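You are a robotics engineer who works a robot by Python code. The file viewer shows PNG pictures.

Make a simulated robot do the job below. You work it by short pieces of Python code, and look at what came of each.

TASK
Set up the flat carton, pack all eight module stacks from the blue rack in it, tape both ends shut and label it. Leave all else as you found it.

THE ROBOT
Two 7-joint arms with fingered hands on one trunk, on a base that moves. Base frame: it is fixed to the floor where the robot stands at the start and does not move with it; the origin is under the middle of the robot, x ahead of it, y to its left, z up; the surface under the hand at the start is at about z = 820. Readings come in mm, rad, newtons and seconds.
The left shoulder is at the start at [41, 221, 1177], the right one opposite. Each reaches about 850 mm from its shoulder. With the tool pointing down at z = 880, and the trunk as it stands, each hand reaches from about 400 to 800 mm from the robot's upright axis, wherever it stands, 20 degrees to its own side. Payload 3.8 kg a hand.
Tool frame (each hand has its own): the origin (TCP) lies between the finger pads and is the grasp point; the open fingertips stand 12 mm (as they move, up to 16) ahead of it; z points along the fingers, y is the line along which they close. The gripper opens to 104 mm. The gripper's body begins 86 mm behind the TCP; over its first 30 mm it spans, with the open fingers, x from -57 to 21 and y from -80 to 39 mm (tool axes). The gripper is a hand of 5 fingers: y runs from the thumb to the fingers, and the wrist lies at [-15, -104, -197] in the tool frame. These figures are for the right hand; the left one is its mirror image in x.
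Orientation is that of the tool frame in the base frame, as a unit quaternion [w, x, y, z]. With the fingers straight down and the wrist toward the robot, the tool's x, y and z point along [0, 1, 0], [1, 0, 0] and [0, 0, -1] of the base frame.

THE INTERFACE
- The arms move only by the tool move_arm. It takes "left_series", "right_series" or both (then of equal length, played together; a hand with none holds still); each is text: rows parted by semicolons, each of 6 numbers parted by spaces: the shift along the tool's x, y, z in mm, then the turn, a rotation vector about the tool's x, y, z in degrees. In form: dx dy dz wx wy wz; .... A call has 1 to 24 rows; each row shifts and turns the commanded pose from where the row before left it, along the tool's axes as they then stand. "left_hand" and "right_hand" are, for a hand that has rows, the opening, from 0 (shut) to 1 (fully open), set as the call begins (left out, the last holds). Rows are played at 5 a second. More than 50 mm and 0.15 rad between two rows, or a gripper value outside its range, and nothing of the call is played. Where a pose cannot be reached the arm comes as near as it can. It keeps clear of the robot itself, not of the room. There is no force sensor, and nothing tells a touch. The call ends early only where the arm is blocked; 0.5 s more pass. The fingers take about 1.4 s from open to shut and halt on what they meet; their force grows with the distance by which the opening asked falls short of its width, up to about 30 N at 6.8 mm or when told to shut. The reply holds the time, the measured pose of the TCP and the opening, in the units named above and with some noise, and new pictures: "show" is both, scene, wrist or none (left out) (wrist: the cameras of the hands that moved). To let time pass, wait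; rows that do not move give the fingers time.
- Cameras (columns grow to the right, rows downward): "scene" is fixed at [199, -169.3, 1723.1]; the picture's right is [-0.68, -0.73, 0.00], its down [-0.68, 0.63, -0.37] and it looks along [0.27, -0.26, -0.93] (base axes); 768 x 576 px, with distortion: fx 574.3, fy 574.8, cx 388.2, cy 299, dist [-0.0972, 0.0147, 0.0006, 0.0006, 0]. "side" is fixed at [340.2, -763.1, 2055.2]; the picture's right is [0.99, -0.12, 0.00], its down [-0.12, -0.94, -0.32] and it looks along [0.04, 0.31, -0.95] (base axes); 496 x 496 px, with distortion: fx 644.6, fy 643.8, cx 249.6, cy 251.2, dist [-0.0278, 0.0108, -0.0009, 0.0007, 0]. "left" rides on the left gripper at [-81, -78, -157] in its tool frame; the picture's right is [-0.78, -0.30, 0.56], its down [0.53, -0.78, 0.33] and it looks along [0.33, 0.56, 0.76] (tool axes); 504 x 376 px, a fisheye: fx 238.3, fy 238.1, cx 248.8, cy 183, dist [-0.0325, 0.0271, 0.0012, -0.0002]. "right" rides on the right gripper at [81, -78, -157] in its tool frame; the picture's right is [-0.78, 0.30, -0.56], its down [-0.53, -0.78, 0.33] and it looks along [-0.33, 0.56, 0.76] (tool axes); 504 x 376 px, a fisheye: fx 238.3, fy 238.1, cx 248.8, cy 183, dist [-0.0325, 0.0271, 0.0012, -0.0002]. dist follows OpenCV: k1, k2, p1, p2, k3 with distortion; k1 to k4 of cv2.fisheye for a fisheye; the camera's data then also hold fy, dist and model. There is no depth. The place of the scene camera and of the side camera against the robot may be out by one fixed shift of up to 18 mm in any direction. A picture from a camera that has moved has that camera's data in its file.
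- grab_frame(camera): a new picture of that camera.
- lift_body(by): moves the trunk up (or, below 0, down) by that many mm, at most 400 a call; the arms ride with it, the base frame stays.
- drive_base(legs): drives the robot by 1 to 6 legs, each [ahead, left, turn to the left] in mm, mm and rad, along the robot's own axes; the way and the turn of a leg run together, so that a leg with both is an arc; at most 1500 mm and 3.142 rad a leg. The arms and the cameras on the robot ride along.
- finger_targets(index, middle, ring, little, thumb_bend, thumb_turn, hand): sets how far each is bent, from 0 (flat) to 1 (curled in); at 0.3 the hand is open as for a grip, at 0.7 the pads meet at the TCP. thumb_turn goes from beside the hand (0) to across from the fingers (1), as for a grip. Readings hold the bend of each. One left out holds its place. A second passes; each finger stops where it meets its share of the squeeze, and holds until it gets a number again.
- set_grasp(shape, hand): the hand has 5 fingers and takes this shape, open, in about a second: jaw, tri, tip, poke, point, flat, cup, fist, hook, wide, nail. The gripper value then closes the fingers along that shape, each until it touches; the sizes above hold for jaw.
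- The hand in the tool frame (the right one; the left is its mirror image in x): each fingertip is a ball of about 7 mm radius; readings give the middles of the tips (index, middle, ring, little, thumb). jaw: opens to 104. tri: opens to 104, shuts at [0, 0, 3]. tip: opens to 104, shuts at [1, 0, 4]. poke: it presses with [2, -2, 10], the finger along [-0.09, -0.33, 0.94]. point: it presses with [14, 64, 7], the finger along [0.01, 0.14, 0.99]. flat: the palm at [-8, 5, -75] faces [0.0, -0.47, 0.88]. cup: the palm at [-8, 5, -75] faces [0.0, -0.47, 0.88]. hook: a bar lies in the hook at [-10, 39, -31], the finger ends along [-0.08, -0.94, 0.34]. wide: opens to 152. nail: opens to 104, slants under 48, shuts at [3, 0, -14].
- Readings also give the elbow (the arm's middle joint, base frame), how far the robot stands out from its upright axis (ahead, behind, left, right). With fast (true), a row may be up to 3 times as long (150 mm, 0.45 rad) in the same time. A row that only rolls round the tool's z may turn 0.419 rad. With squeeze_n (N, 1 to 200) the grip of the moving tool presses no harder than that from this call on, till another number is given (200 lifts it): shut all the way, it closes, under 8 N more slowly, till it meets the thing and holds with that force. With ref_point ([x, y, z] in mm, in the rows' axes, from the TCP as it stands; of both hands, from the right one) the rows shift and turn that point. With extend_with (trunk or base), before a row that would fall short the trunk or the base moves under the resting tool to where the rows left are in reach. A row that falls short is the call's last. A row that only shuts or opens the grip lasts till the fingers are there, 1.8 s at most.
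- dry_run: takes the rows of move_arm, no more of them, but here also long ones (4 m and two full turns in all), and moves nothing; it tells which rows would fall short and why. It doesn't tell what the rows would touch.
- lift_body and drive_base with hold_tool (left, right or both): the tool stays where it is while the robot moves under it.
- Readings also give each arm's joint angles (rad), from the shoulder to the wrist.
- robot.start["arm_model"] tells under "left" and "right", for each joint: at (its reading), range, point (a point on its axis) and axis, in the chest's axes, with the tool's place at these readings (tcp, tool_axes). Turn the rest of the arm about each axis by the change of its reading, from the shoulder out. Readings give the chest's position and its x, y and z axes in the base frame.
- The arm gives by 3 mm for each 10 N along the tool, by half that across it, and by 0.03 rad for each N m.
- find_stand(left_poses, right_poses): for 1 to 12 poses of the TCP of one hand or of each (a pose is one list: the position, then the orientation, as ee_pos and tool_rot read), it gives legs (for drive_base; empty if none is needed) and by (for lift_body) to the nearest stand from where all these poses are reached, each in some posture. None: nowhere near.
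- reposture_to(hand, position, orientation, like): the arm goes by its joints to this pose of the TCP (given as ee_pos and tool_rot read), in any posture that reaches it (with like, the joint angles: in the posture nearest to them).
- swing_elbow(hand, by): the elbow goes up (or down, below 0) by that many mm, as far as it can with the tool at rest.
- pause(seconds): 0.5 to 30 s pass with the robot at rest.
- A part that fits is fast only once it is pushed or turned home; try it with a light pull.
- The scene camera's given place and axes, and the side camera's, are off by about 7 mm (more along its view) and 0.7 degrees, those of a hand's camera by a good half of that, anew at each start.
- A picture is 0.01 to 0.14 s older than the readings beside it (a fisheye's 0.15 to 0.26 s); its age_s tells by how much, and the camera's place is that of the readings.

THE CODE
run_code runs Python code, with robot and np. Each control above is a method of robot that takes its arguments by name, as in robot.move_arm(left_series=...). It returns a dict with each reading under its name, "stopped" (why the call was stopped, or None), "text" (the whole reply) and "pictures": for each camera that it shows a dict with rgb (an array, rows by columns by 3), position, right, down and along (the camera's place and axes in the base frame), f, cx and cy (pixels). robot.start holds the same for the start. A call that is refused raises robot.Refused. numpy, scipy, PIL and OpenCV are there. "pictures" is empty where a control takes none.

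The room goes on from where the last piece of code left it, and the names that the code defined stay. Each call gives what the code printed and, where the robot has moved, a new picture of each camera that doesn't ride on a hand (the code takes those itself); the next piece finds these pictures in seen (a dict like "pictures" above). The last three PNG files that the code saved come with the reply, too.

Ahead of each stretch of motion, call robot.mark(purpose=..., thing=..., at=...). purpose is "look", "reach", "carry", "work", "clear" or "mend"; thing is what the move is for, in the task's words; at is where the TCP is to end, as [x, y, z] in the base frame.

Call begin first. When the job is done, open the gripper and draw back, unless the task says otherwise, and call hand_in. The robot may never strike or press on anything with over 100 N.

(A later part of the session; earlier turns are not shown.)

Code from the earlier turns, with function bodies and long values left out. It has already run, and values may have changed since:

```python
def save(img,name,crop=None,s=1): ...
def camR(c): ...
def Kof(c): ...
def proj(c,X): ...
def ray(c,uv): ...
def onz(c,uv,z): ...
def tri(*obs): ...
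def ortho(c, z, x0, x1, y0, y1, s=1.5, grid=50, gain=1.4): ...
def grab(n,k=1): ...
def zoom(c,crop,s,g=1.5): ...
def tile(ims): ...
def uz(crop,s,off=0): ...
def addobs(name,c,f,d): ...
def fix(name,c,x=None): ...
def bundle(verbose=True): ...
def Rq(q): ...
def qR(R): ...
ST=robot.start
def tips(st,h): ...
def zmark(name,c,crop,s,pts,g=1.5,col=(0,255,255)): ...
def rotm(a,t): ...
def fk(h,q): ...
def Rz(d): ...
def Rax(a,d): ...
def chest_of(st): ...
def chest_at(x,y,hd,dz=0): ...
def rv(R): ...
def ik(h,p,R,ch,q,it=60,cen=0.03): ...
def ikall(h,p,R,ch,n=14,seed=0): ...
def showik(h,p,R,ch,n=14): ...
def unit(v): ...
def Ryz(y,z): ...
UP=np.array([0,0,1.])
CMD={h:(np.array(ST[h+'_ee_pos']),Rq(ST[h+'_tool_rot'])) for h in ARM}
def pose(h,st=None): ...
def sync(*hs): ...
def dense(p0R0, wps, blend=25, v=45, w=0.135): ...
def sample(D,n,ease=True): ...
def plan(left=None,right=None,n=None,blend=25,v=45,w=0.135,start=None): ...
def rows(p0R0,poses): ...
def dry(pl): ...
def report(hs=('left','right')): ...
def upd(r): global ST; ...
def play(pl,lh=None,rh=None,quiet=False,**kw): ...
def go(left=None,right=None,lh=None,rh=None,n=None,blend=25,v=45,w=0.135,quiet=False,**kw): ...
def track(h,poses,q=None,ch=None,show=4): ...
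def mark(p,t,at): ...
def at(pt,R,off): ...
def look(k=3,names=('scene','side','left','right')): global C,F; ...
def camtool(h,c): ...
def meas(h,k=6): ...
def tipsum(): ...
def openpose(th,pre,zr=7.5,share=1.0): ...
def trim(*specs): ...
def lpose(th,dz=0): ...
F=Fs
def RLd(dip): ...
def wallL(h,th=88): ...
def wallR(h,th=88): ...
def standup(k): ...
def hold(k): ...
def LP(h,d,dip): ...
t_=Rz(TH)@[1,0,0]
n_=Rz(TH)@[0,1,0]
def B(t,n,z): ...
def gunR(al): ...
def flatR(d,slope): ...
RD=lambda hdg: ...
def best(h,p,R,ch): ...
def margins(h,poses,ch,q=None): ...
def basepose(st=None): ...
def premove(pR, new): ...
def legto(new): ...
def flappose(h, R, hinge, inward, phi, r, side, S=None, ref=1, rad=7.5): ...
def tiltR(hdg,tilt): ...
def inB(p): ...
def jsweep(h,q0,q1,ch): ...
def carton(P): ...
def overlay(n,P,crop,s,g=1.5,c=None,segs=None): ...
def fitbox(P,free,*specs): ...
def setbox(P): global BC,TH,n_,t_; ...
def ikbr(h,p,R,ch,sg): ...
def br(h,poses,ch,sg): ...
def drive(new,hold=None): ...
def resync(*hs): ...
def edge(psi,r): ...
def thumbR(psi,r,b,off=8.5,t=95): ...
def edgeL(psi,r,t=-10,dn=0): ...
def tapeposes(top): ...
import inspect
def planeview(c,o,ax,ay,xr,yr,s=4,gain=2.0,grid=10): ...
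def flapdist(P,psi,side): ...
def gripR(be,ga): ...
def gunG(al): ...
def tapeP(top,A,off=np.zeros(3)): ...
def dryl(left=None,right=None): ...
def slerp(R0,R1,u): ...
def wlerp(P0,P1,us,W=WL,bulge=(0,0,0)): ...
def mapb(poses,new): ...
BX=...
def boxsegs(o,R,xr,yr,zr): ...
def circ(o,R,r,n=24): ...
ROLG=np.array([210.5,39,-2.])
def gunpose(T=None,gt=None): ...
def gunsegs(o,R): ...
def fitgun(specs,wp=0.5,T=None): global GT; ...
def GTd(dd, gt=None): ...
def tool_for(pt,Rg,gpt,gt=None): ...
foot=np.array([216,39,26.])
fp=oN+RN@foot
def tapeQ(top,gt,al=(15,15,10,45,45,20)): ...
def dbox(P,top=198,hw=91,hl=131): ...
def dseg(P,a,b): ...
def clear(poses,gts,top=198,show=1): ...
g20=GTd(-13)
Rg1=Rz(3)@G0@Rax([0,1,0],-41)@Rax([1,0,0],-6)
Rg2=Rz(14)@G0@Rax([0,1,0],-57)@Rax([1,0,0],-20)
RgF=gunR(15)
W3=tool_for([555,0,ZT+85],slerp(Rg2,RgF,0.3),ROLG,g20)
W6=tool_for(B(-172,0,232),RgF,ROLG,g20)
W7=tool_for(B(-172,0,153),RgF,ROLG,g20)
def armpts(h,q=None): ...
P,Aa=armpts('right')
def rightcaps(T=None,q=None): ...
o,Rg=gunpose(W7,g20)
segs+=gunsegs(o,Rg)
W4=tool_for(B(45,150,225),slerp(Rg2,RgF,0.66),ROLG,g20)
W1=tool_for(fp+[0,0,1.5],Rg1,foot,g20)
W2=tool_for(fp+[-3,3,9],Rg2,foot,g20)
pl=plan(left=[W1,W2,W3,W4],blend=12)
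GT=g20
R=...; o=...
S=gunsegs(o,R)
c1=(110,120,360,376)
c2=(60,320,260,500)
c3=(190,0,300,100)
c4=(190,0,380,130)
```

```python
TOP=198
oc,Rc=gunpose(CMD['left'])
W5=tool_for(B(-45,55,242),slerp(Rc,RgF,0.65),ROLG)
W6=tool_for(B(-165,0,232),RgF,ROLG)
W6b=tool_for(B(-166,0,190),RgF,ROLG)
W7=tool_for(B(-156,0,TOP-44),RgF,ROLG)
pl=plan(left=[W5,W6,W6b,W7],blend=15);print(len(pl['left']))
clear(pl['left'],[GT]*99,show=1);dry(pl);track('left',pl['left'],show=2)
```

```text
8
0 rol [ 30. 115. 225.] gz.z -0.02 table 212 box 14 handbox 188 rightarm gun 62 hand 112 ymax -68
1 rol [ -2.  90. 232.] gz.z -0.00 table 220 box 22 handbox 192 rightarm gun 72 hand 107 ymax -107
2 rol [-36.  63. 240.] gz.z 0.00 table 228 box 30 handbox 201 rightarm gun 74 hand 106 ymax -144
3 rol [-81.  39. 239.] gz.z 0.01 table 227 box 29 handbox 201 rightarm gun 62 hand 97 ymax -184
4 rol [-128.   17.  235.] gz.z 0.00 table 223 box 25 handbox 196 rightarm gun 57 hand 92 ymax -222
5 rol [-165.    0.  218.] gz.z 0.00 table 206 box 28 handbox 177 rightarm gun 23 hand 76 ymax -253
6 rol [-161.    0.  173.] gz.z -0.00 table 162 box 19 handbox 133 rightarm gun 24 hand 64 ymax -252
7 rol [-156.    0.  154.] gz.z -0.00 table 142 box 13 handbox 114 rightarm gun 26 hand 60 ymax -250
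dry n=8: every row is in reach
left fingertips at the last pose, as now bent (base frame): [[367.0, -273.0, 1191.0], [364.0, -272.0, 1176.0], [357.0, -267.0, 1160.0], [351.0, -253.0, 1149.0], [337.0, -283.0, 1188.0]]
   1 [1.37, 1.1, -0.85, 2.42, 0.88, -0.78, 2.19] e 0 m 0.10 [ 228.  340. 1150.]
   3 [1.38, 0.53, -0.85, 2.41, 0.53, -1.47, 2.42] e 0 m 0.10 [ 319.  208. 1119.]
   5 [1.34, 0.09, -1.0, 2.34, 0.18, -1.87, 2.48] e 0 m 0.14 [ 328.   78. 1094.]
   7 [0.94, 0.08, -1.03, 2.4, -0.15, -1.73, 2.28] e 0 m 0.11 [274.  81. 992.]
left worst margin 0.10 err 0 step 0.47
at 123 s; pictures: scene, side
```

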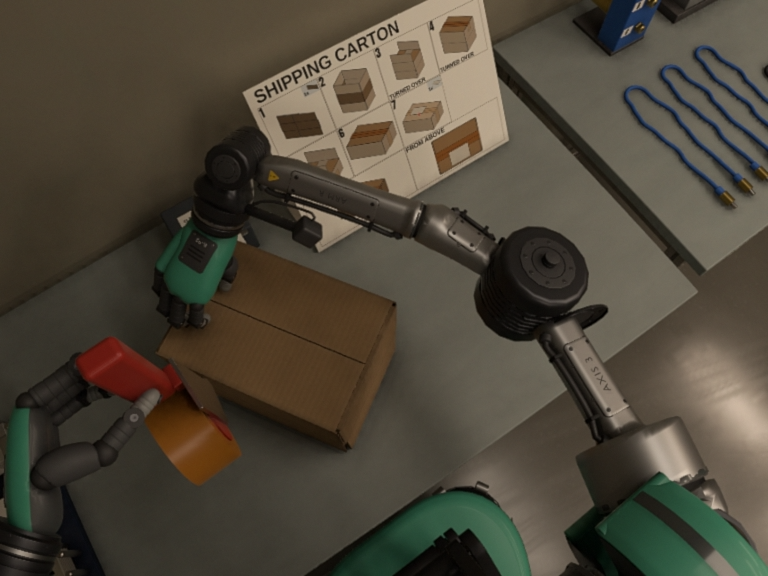

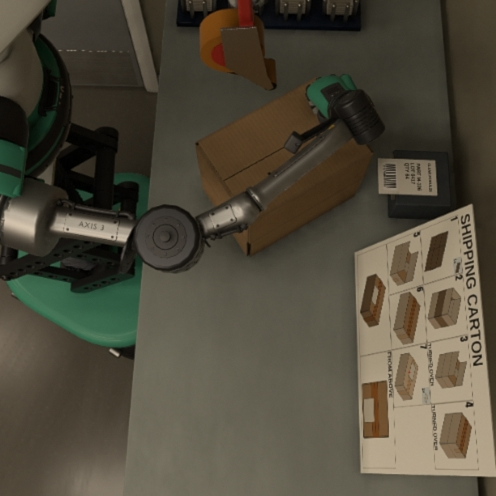

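```python
W5=tool_for(B(-40,55,250),slerp(Rc,RgF,0.65),ROLG)
W6=tool_for(B(-166,0,238),RgF,ROLG)
pl=plan(left=[W5,W6,W6b,W7],blend=15,n=15)
dry(pl)
mark('carry','tape gun to the near end wall of the carton',W7[0])
play(pl)
go(left=[CMD['left']],quiet=True)
print(ST['left_fingertips'],ST['left_width'],ST['left_elbow'],ST['chest position']);report(['right'])
look(3);S=gunsegs(*gunpose())
BXc={**BX,'l':90,'r':90,'n':90,'f':90,'zb':97}
def allsegs(): 
    X,E=carton(BXc);return gunsegs(*gunpose())+[(X[a],X[b]) for a,b in E if a[0] in'wgl' and b[0] in'wgl']
S=allsegs()
c1=(110,120,400,376);c2=(280,220,500,470);c3=(120,80,300,270);c4=(0,0,200,200)
save(tile([overlay('left',None,c1,3,2.0,segs=S),overlay('scene',None,c2,3.5,2.0,segs=S)]),'a.png')
save(tile([overlay('side',None,c3,4.5,2.0,segs=S),overlay('right',None,c4,4,2.0,segs=S)]),'b.png')
```

```text
dry n=15: left hand would fall short: row 10, 11 (row 10: the arm would meet the robot's body; short by 13.0 mm and 0.017 rad; another posture of the arm reaches the last pose; with extend_with the robot looks for a place from which the rows are in reach)
left fingertips at the last pose, as now bent (base frame): [[367.0, -273.0, 1191.0], [363.0, -272.0, 1176.0], [357.0, -267.0, 1160.0], [351.0, -253.0, 1149.0], [337.0, -283.0, 1188.0]]
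left tcp [ 364.3 -249.9 1276.2] err [13.  25.2 88.2] rot [ 0.7 -2.1 -3. ] w 13.4 q [1.7, 0.45, -1.11, 2.37, 0.56, -1.59, 2.74]
[[-6.9, 15.6, 4.4], [11.1, 14.3, 3.5], [27.8, 11.8, 0.0], [41.9, 12.1, -11.8], [1.0, -15.1, 4.1]] 13.4 [331.7, 179.6, 1196.7] [-17.7, -105.6, 1183.8]
right tcp [ 556.7 -180.  1026.5] err [-0.1  1.5  3. ] rot [ 0.1  0.  -0.2] w 39.7 q [1.62, 0.32, -1.32, 0.98, -1.13, 1.42, 1.76]
at 126 s; pictures: scene, side, a.png, b.png
```

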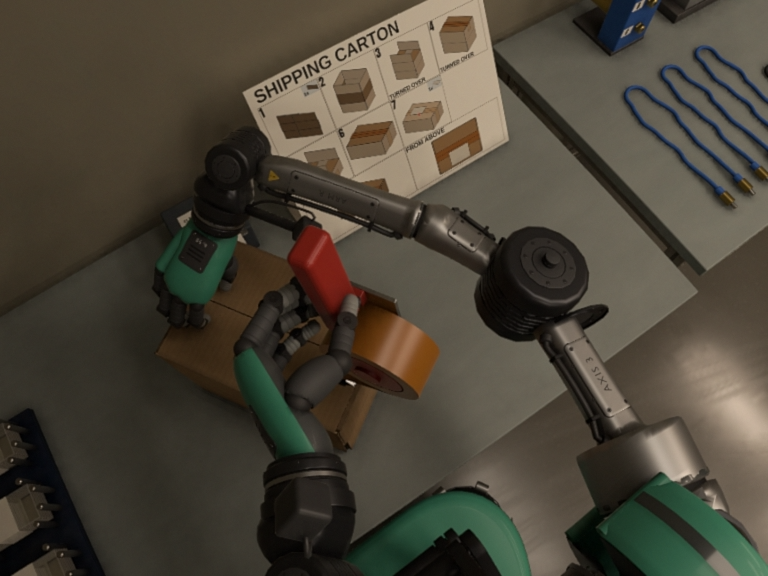

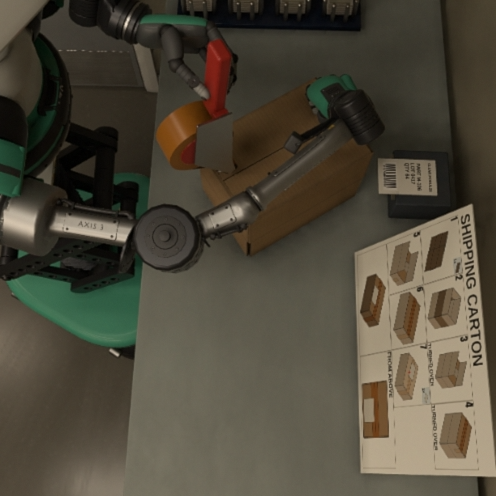

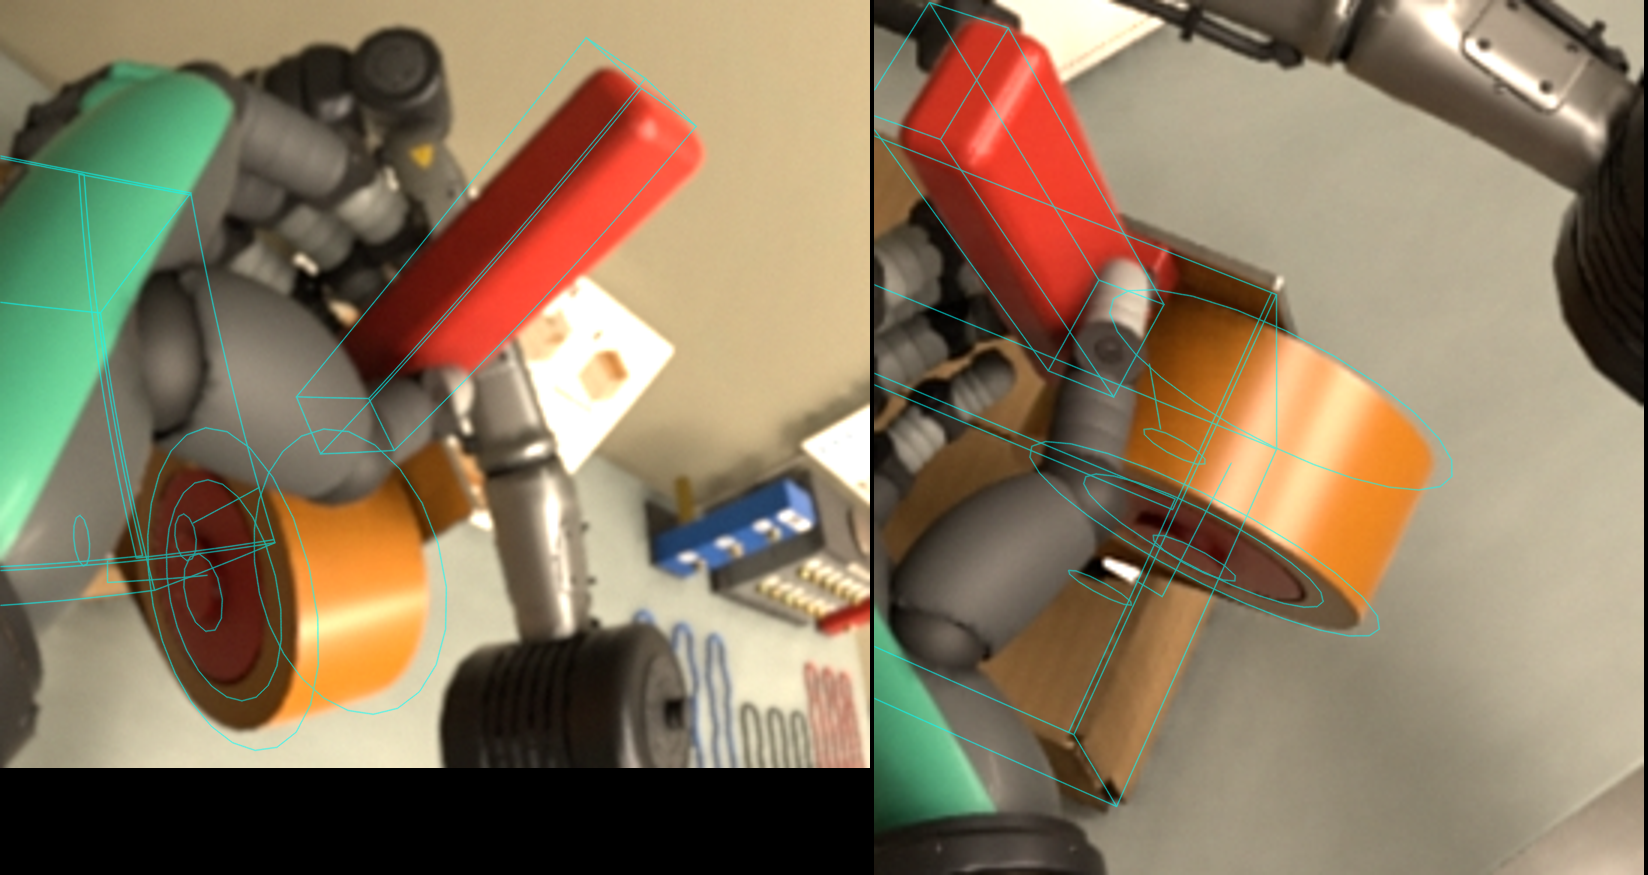

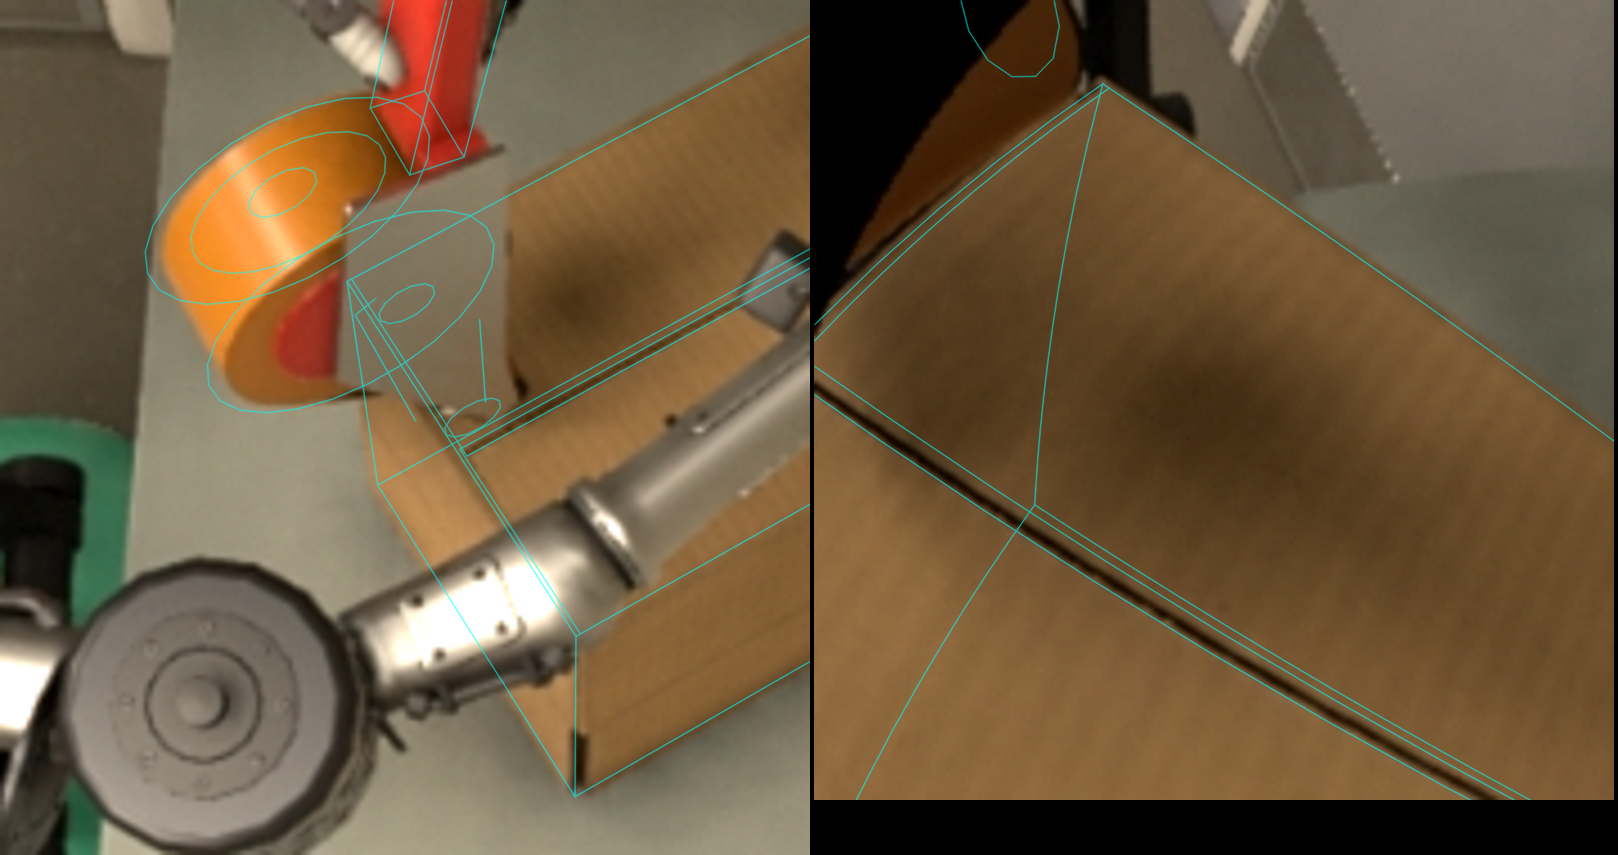

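```python
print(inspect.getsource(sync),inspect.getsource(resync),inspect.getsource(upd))
print(ST['text'][:400])
o,R=fitgun([('left',uz(c1,3,0),{'knob':(188,583),'tail':(655,115)}),('scene',uz(c2,3.5,874),{'tail':(965,80)}),('side',uz(c3,4.5,0),{'rolb':(492,402)})],wp=0.25)
S=gunsegs(o,R);print(inB(o+R@ROLG),[np.array([v@t_,v@n_,v[2]]).round(3).tolist() for v in R.T])
save(tile([overlay('left',None,c1,3,2.0,segs=S),overlay('scene',None,c2,3.5,2.0,segs=S)]),'a.png')
save(tile([overlay('side',None,c3,4.5,2.0,segs=S),overlay('right',None,c4,4,2.0,segs=S)]),'b.png')
```

```text
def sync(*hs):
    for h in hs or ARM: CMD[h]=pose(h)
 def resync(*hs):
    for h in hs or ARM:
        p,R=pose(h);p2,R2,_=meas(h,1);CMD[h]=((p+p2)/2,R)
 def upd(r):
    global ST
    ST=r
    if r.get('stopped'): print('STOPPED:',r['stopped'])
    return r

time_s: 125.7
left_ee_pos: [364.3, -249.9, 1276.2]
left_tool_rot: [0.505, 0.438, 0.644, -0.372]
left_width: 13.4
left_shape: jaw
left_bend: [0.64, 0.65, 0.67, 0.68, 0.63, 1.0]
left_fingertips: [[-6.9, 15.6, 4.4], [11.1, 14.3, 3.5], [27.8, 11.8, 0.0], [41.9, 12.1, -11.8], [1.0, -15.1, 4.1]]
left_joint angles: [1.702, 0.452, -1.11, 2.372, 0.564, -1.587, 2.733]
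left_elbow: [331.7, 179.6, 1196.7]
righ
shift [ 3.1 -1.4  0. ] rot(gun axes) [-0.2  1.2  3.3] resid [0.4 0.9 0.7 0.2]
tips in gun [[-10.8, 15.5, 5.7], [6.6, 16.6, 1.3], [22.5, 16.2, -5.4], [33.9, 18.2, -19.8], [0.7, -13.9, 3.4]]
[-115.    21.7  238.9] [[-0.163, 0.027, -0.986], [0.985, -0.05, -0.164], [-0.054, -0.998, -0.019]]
at 126 s; pictures: a.png, b.png
```

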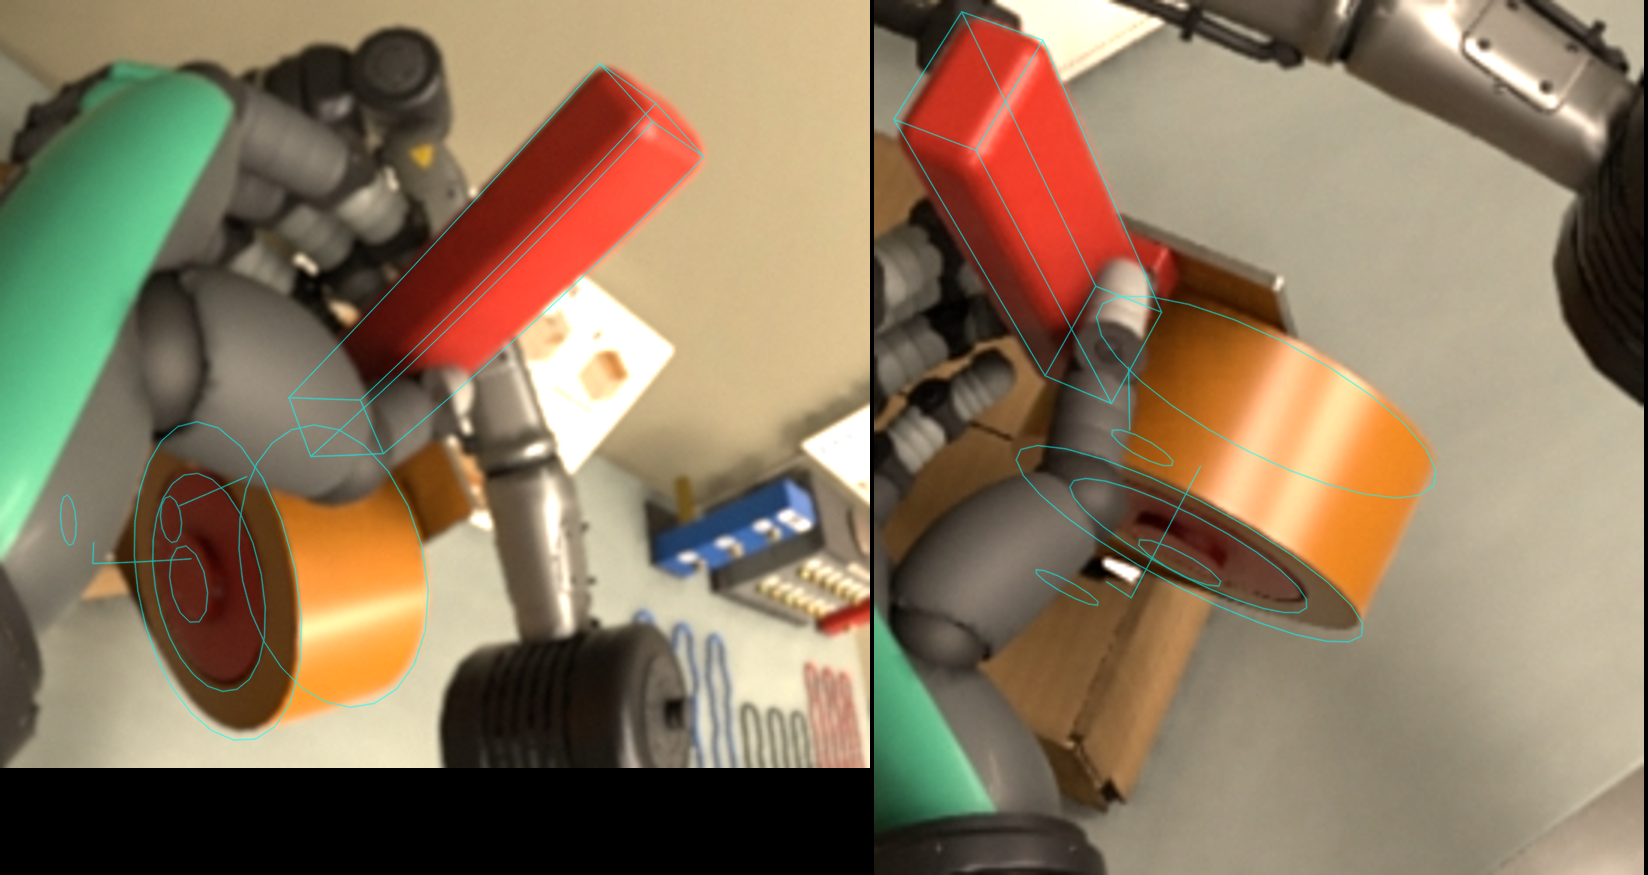

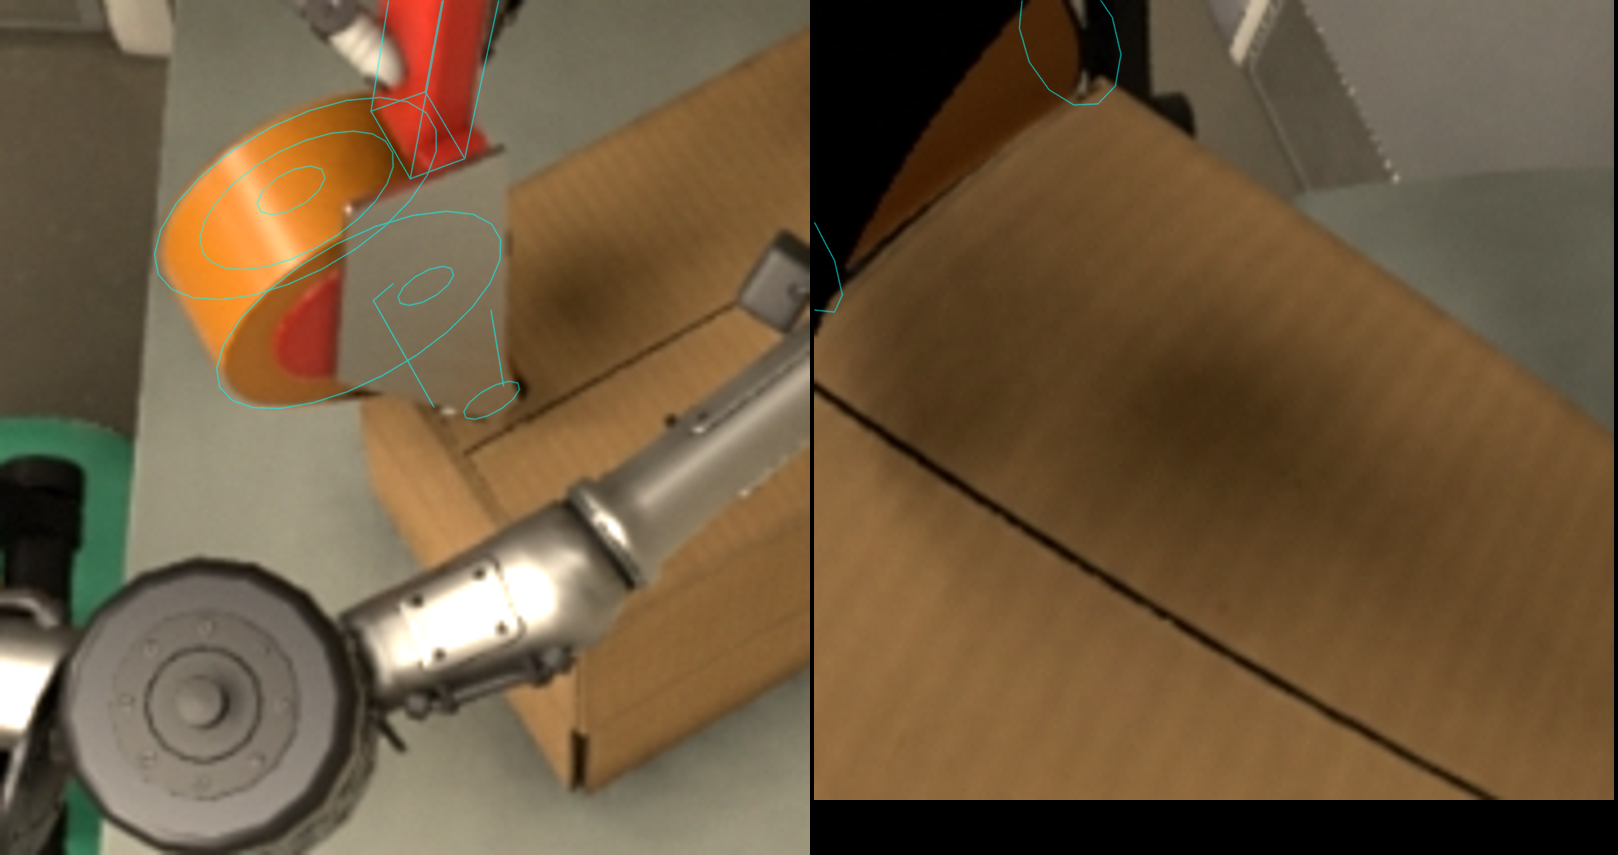

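```python
sync('left')
def dry(pl,quiet=False):
    n=len(next(iter(pl.values())));idx=list(range(n)) if n<=24 else sorted(set(np.linspace(0,n-1,24).round().astype(int)))
    r=robot.dry_run(**{h+'_series':rows(CMD[h],[x[i] for i in idx]) for h,x in pl.items()});ok='every row is in reach' in r['text'] and 'short' not in r['text']
    tx='\n'.join(l for l in r['text'].split('\n') if 'fingertips at the last' not in l)
    if not(quiet and ok): print('dry n=%d:'%n,tx[:700])
    return ok
def safe(pl,*a,**k):
    if not dry(pl,True): raise RuntimeError('not in reach')
    r=play(pl,*a,**k)
    for h in pl:
        e=np.linalg.norm(pose(h)[0]-CMD[h][0])
        if e>16: print('LARGE ERROR',h,e,r['text'][-600:])
    return r
def rolpose(t,z,al,n=0): return tool_for(B(t,n,z),gunR(al),ROLG)
for al in(15,19):
    Wp=[rolpose(-152,230,al,6),rolpose(-158,195,al),rolpose(-156,154,al),rolpose(-134,154,al),rolpose(-134,200,al),rolpose(-125,205,al),rolpose(-60,204,al)]
    pl=plan(left=Wp,blend=6,n=24);print(al);dry(pl)
```

```text
15
dry n=24: left hand would fall short: row 2, 3 (row 2: the arm would meet the robot's body; short by 6.0 mm and 0.035 rad; another posture of the arm reaches the last pose; with extend_with the robot looks for a place from which the rows are in reach)
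19
dry n=24: every row is in reach
at 126 s; pictures: scene, side
```

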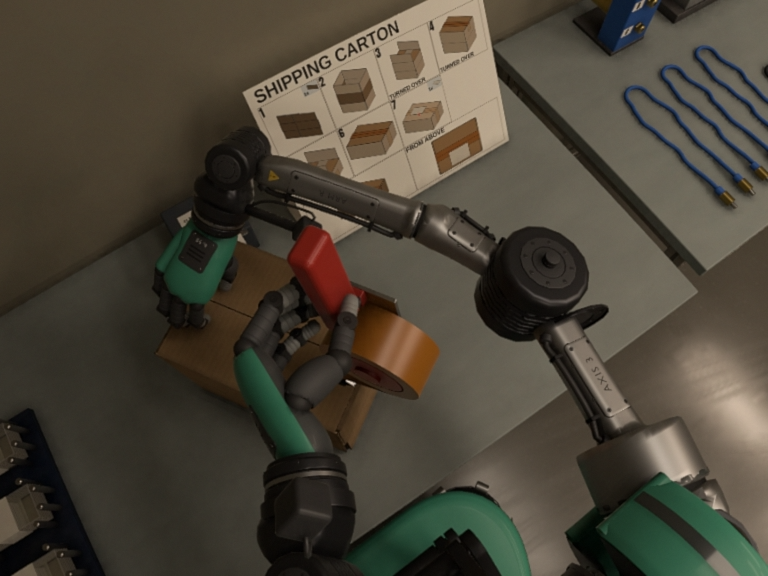

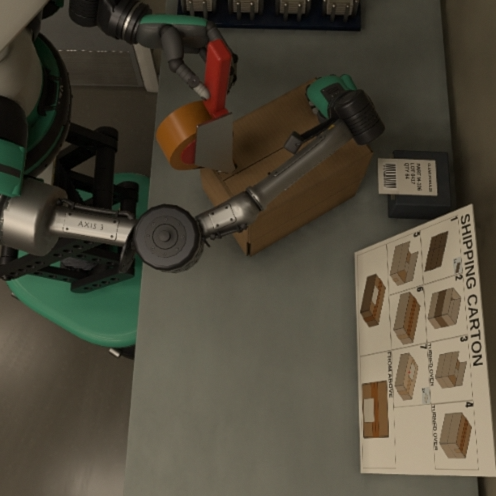

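```python
Wp=[rolpose(-152,230,19,6),rolpose(-160,195,19),rolpose(-156,155,16)]
pl=plan(left=Wp,blend=8,n=8)
mark('carry','tape gun to the near end wall of the carton',Wp[-1][0])
safe(pl)
go(left=[CMD['left']],quiet=True)
print(ST['left_fingertips'],ST['left_width'],ST['left_elbow'],ST['chest position']);report(['right'])
look(3);S=allsegs()
c1=(110,120,400,376);c2=(280,220,500,470);c3=(130,90,290,270)
save(tile([overlay('left',None,c1,3,2.0,segs=S),overlay('scene',None,c2,3.5,2.0,segs=S)]),'a.png')
save(tile([overlay('side',None,c3,5,2.0,segs=S),zoom(F['side'],c3,5,2.0)]),'b.png')
```

```text
left tcp [ 357.8 -274.3 1191.9] err [ 1.  -1.7  0.7] rot [-0.4  0.5 -0.1] w 13.7 q [1.36, 0.29, -1.18, 2.39, 0.2, -1.71, 2.76]
[[-6.9, 15.6, 4.4], [9.8, 12.9, 4.7], [27.8, 11.8, 0.0], [41.9, 12.1, -11.8], [-0.2, -16.1, 3.6]] 13.7 [330.9, 134.6, 1096.6] [-16.9, -104.8, 1180.6]
right tcp [ 556.7 -180.  1026.5] err [-0.1  1.5  3. ] rot [0.2 0.  0.1] w 39.7 q [1.63, 0.32, -1.32, 0.98, -1.13, 1.42, 1.77]
at 128 s; pictures: scene, side, a.png, b.png
```

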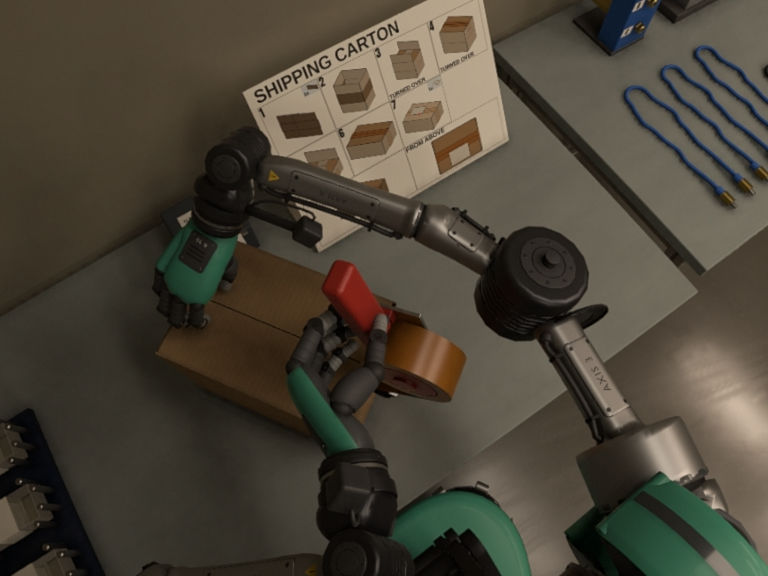

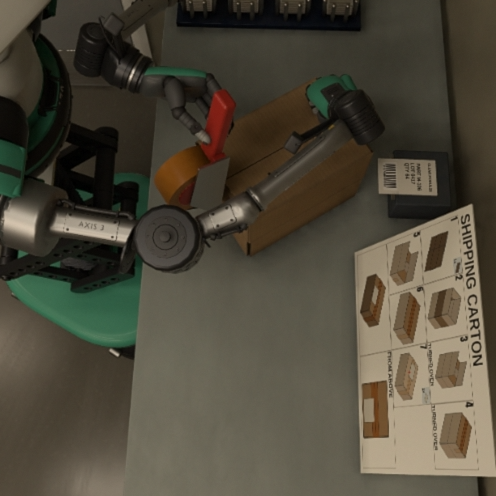

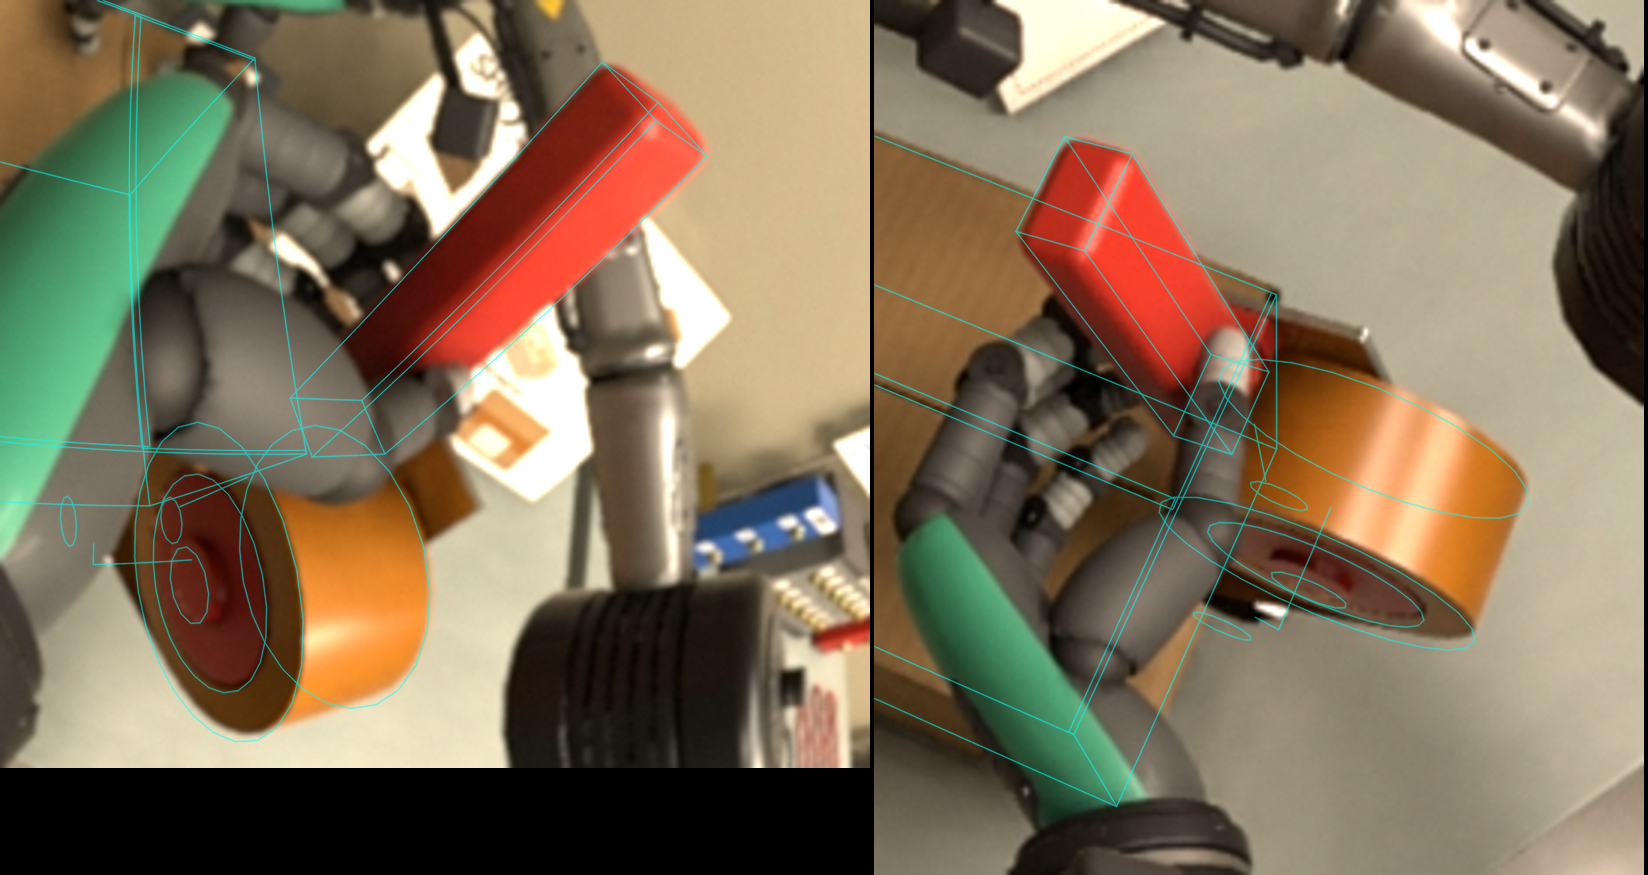

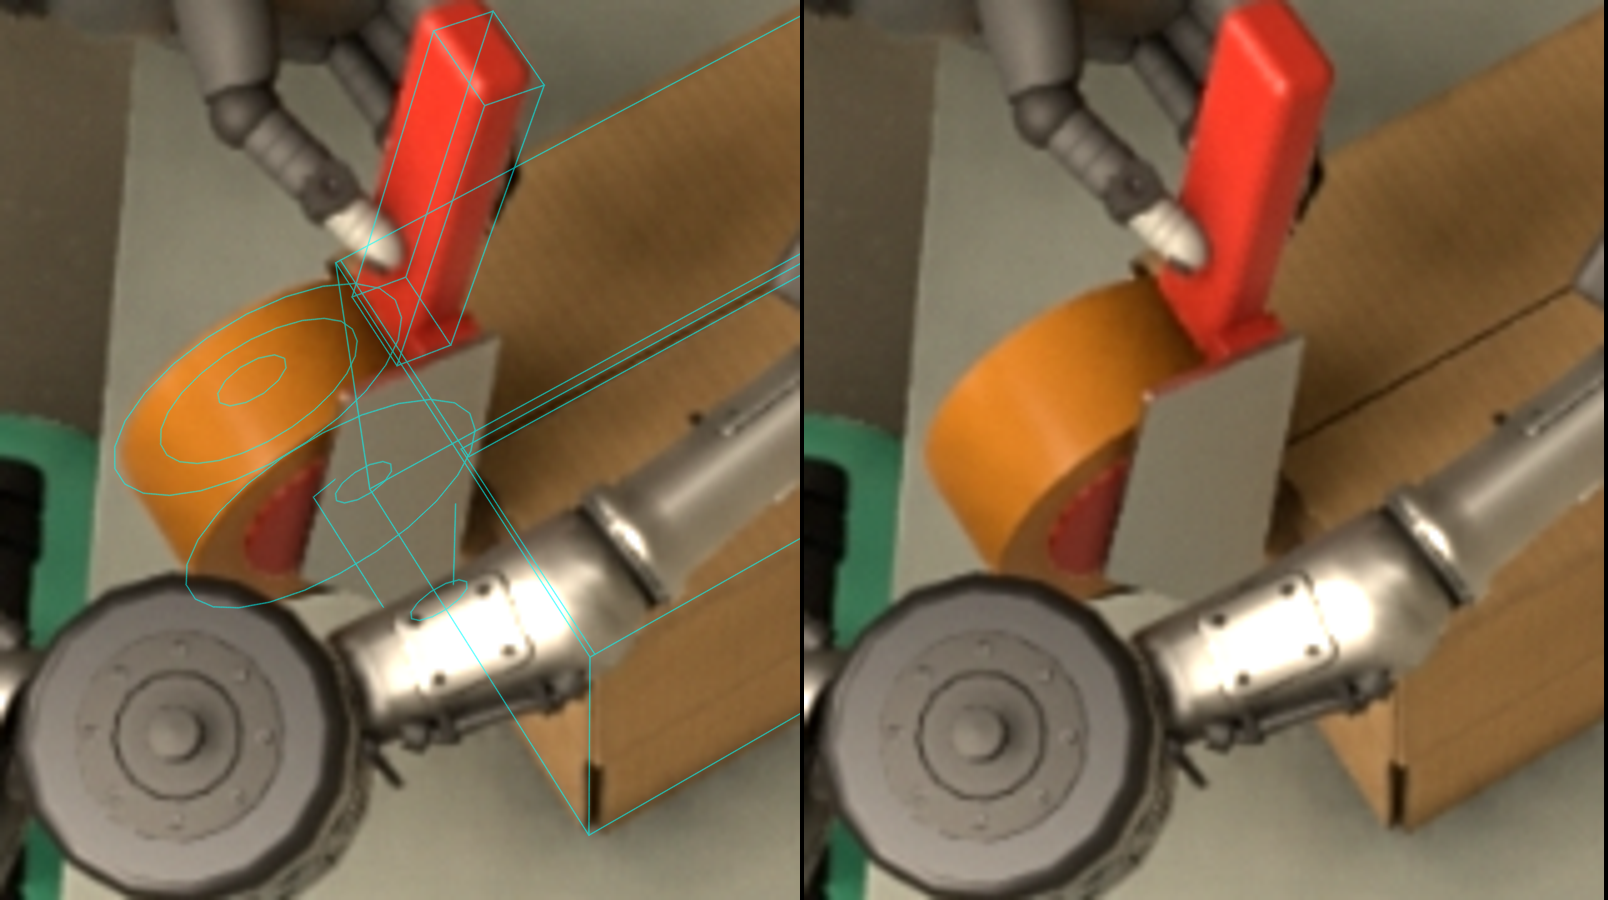

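```python
def defl(h,k=16):
    p,R,_=meas(h,k);d=p-CMD[h][0];r=np.degrees(rv(R@CMD[h][1].T));f=lambda v:np.array([v@t_,v@n_,v[2]]).round(2)
    print(h,'give mm(t,n,z)',f(d),'deg about(t,n,z)',f(r));return p,R
defl('left');defl('right');Lprev=C['left']['rgb'].copy()
Wp=[rolpose(-133,154,14,2)]
pl=plan(left=Wp,n=3)
mark('work','press the tape end on the near end wall',Wp[-1][0])
safe(pl)
go(left=[CMD['left']],quiet=True)
defl('left');defl('right')
def shots(c2=(280,220,500,470),c3=(130,90,290,270),s2=3.5,s3=5,ov=True):
    look(3);S=allsegs() if ov else []
    save(tile([overlay('left',None,c1,3,2.0,segs=gunsegs(*gunpose())),overlay('scene',None,c2,s2,2.0,segs=S)]),'a.png')
    save(tile([overlay('side',None,c3,s3,2.0,segs=S),zoom(F['right'],(0,0,504,376),2,1.8)]),'b.png')
shots()
```

```text
left give mm(t,n,z) [-0.8 -1.8 -1.4] deg about(t,n,z) [-0.1  0.2  0. ]
right give mm(t,n,z) [0.6 1.9 2.4] deg about(t,n,z) [ 0.1 -0.1 -0. ]
left tcp [ 368.6 -266.3 1189.5] err [-1.6 -1.7 -1.4] rot [-0.2  0.3 -0. ] w 13.7 q [1.3, 0.33, -1.15, 2.4, 0.16, -1.66, 2.68]
left give mm(t,n,z) [-1.4 -1.4 -1.3] deg about(t,n,z) [-0.1  0.4 -0. ]
right give mm(t,n,z) [0.6 1.9 2.5] deg about(t,n,z) [ 0.1 -0.1 -0. ]
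at 130 s; pictures: scene, side, a.png, b.png
```

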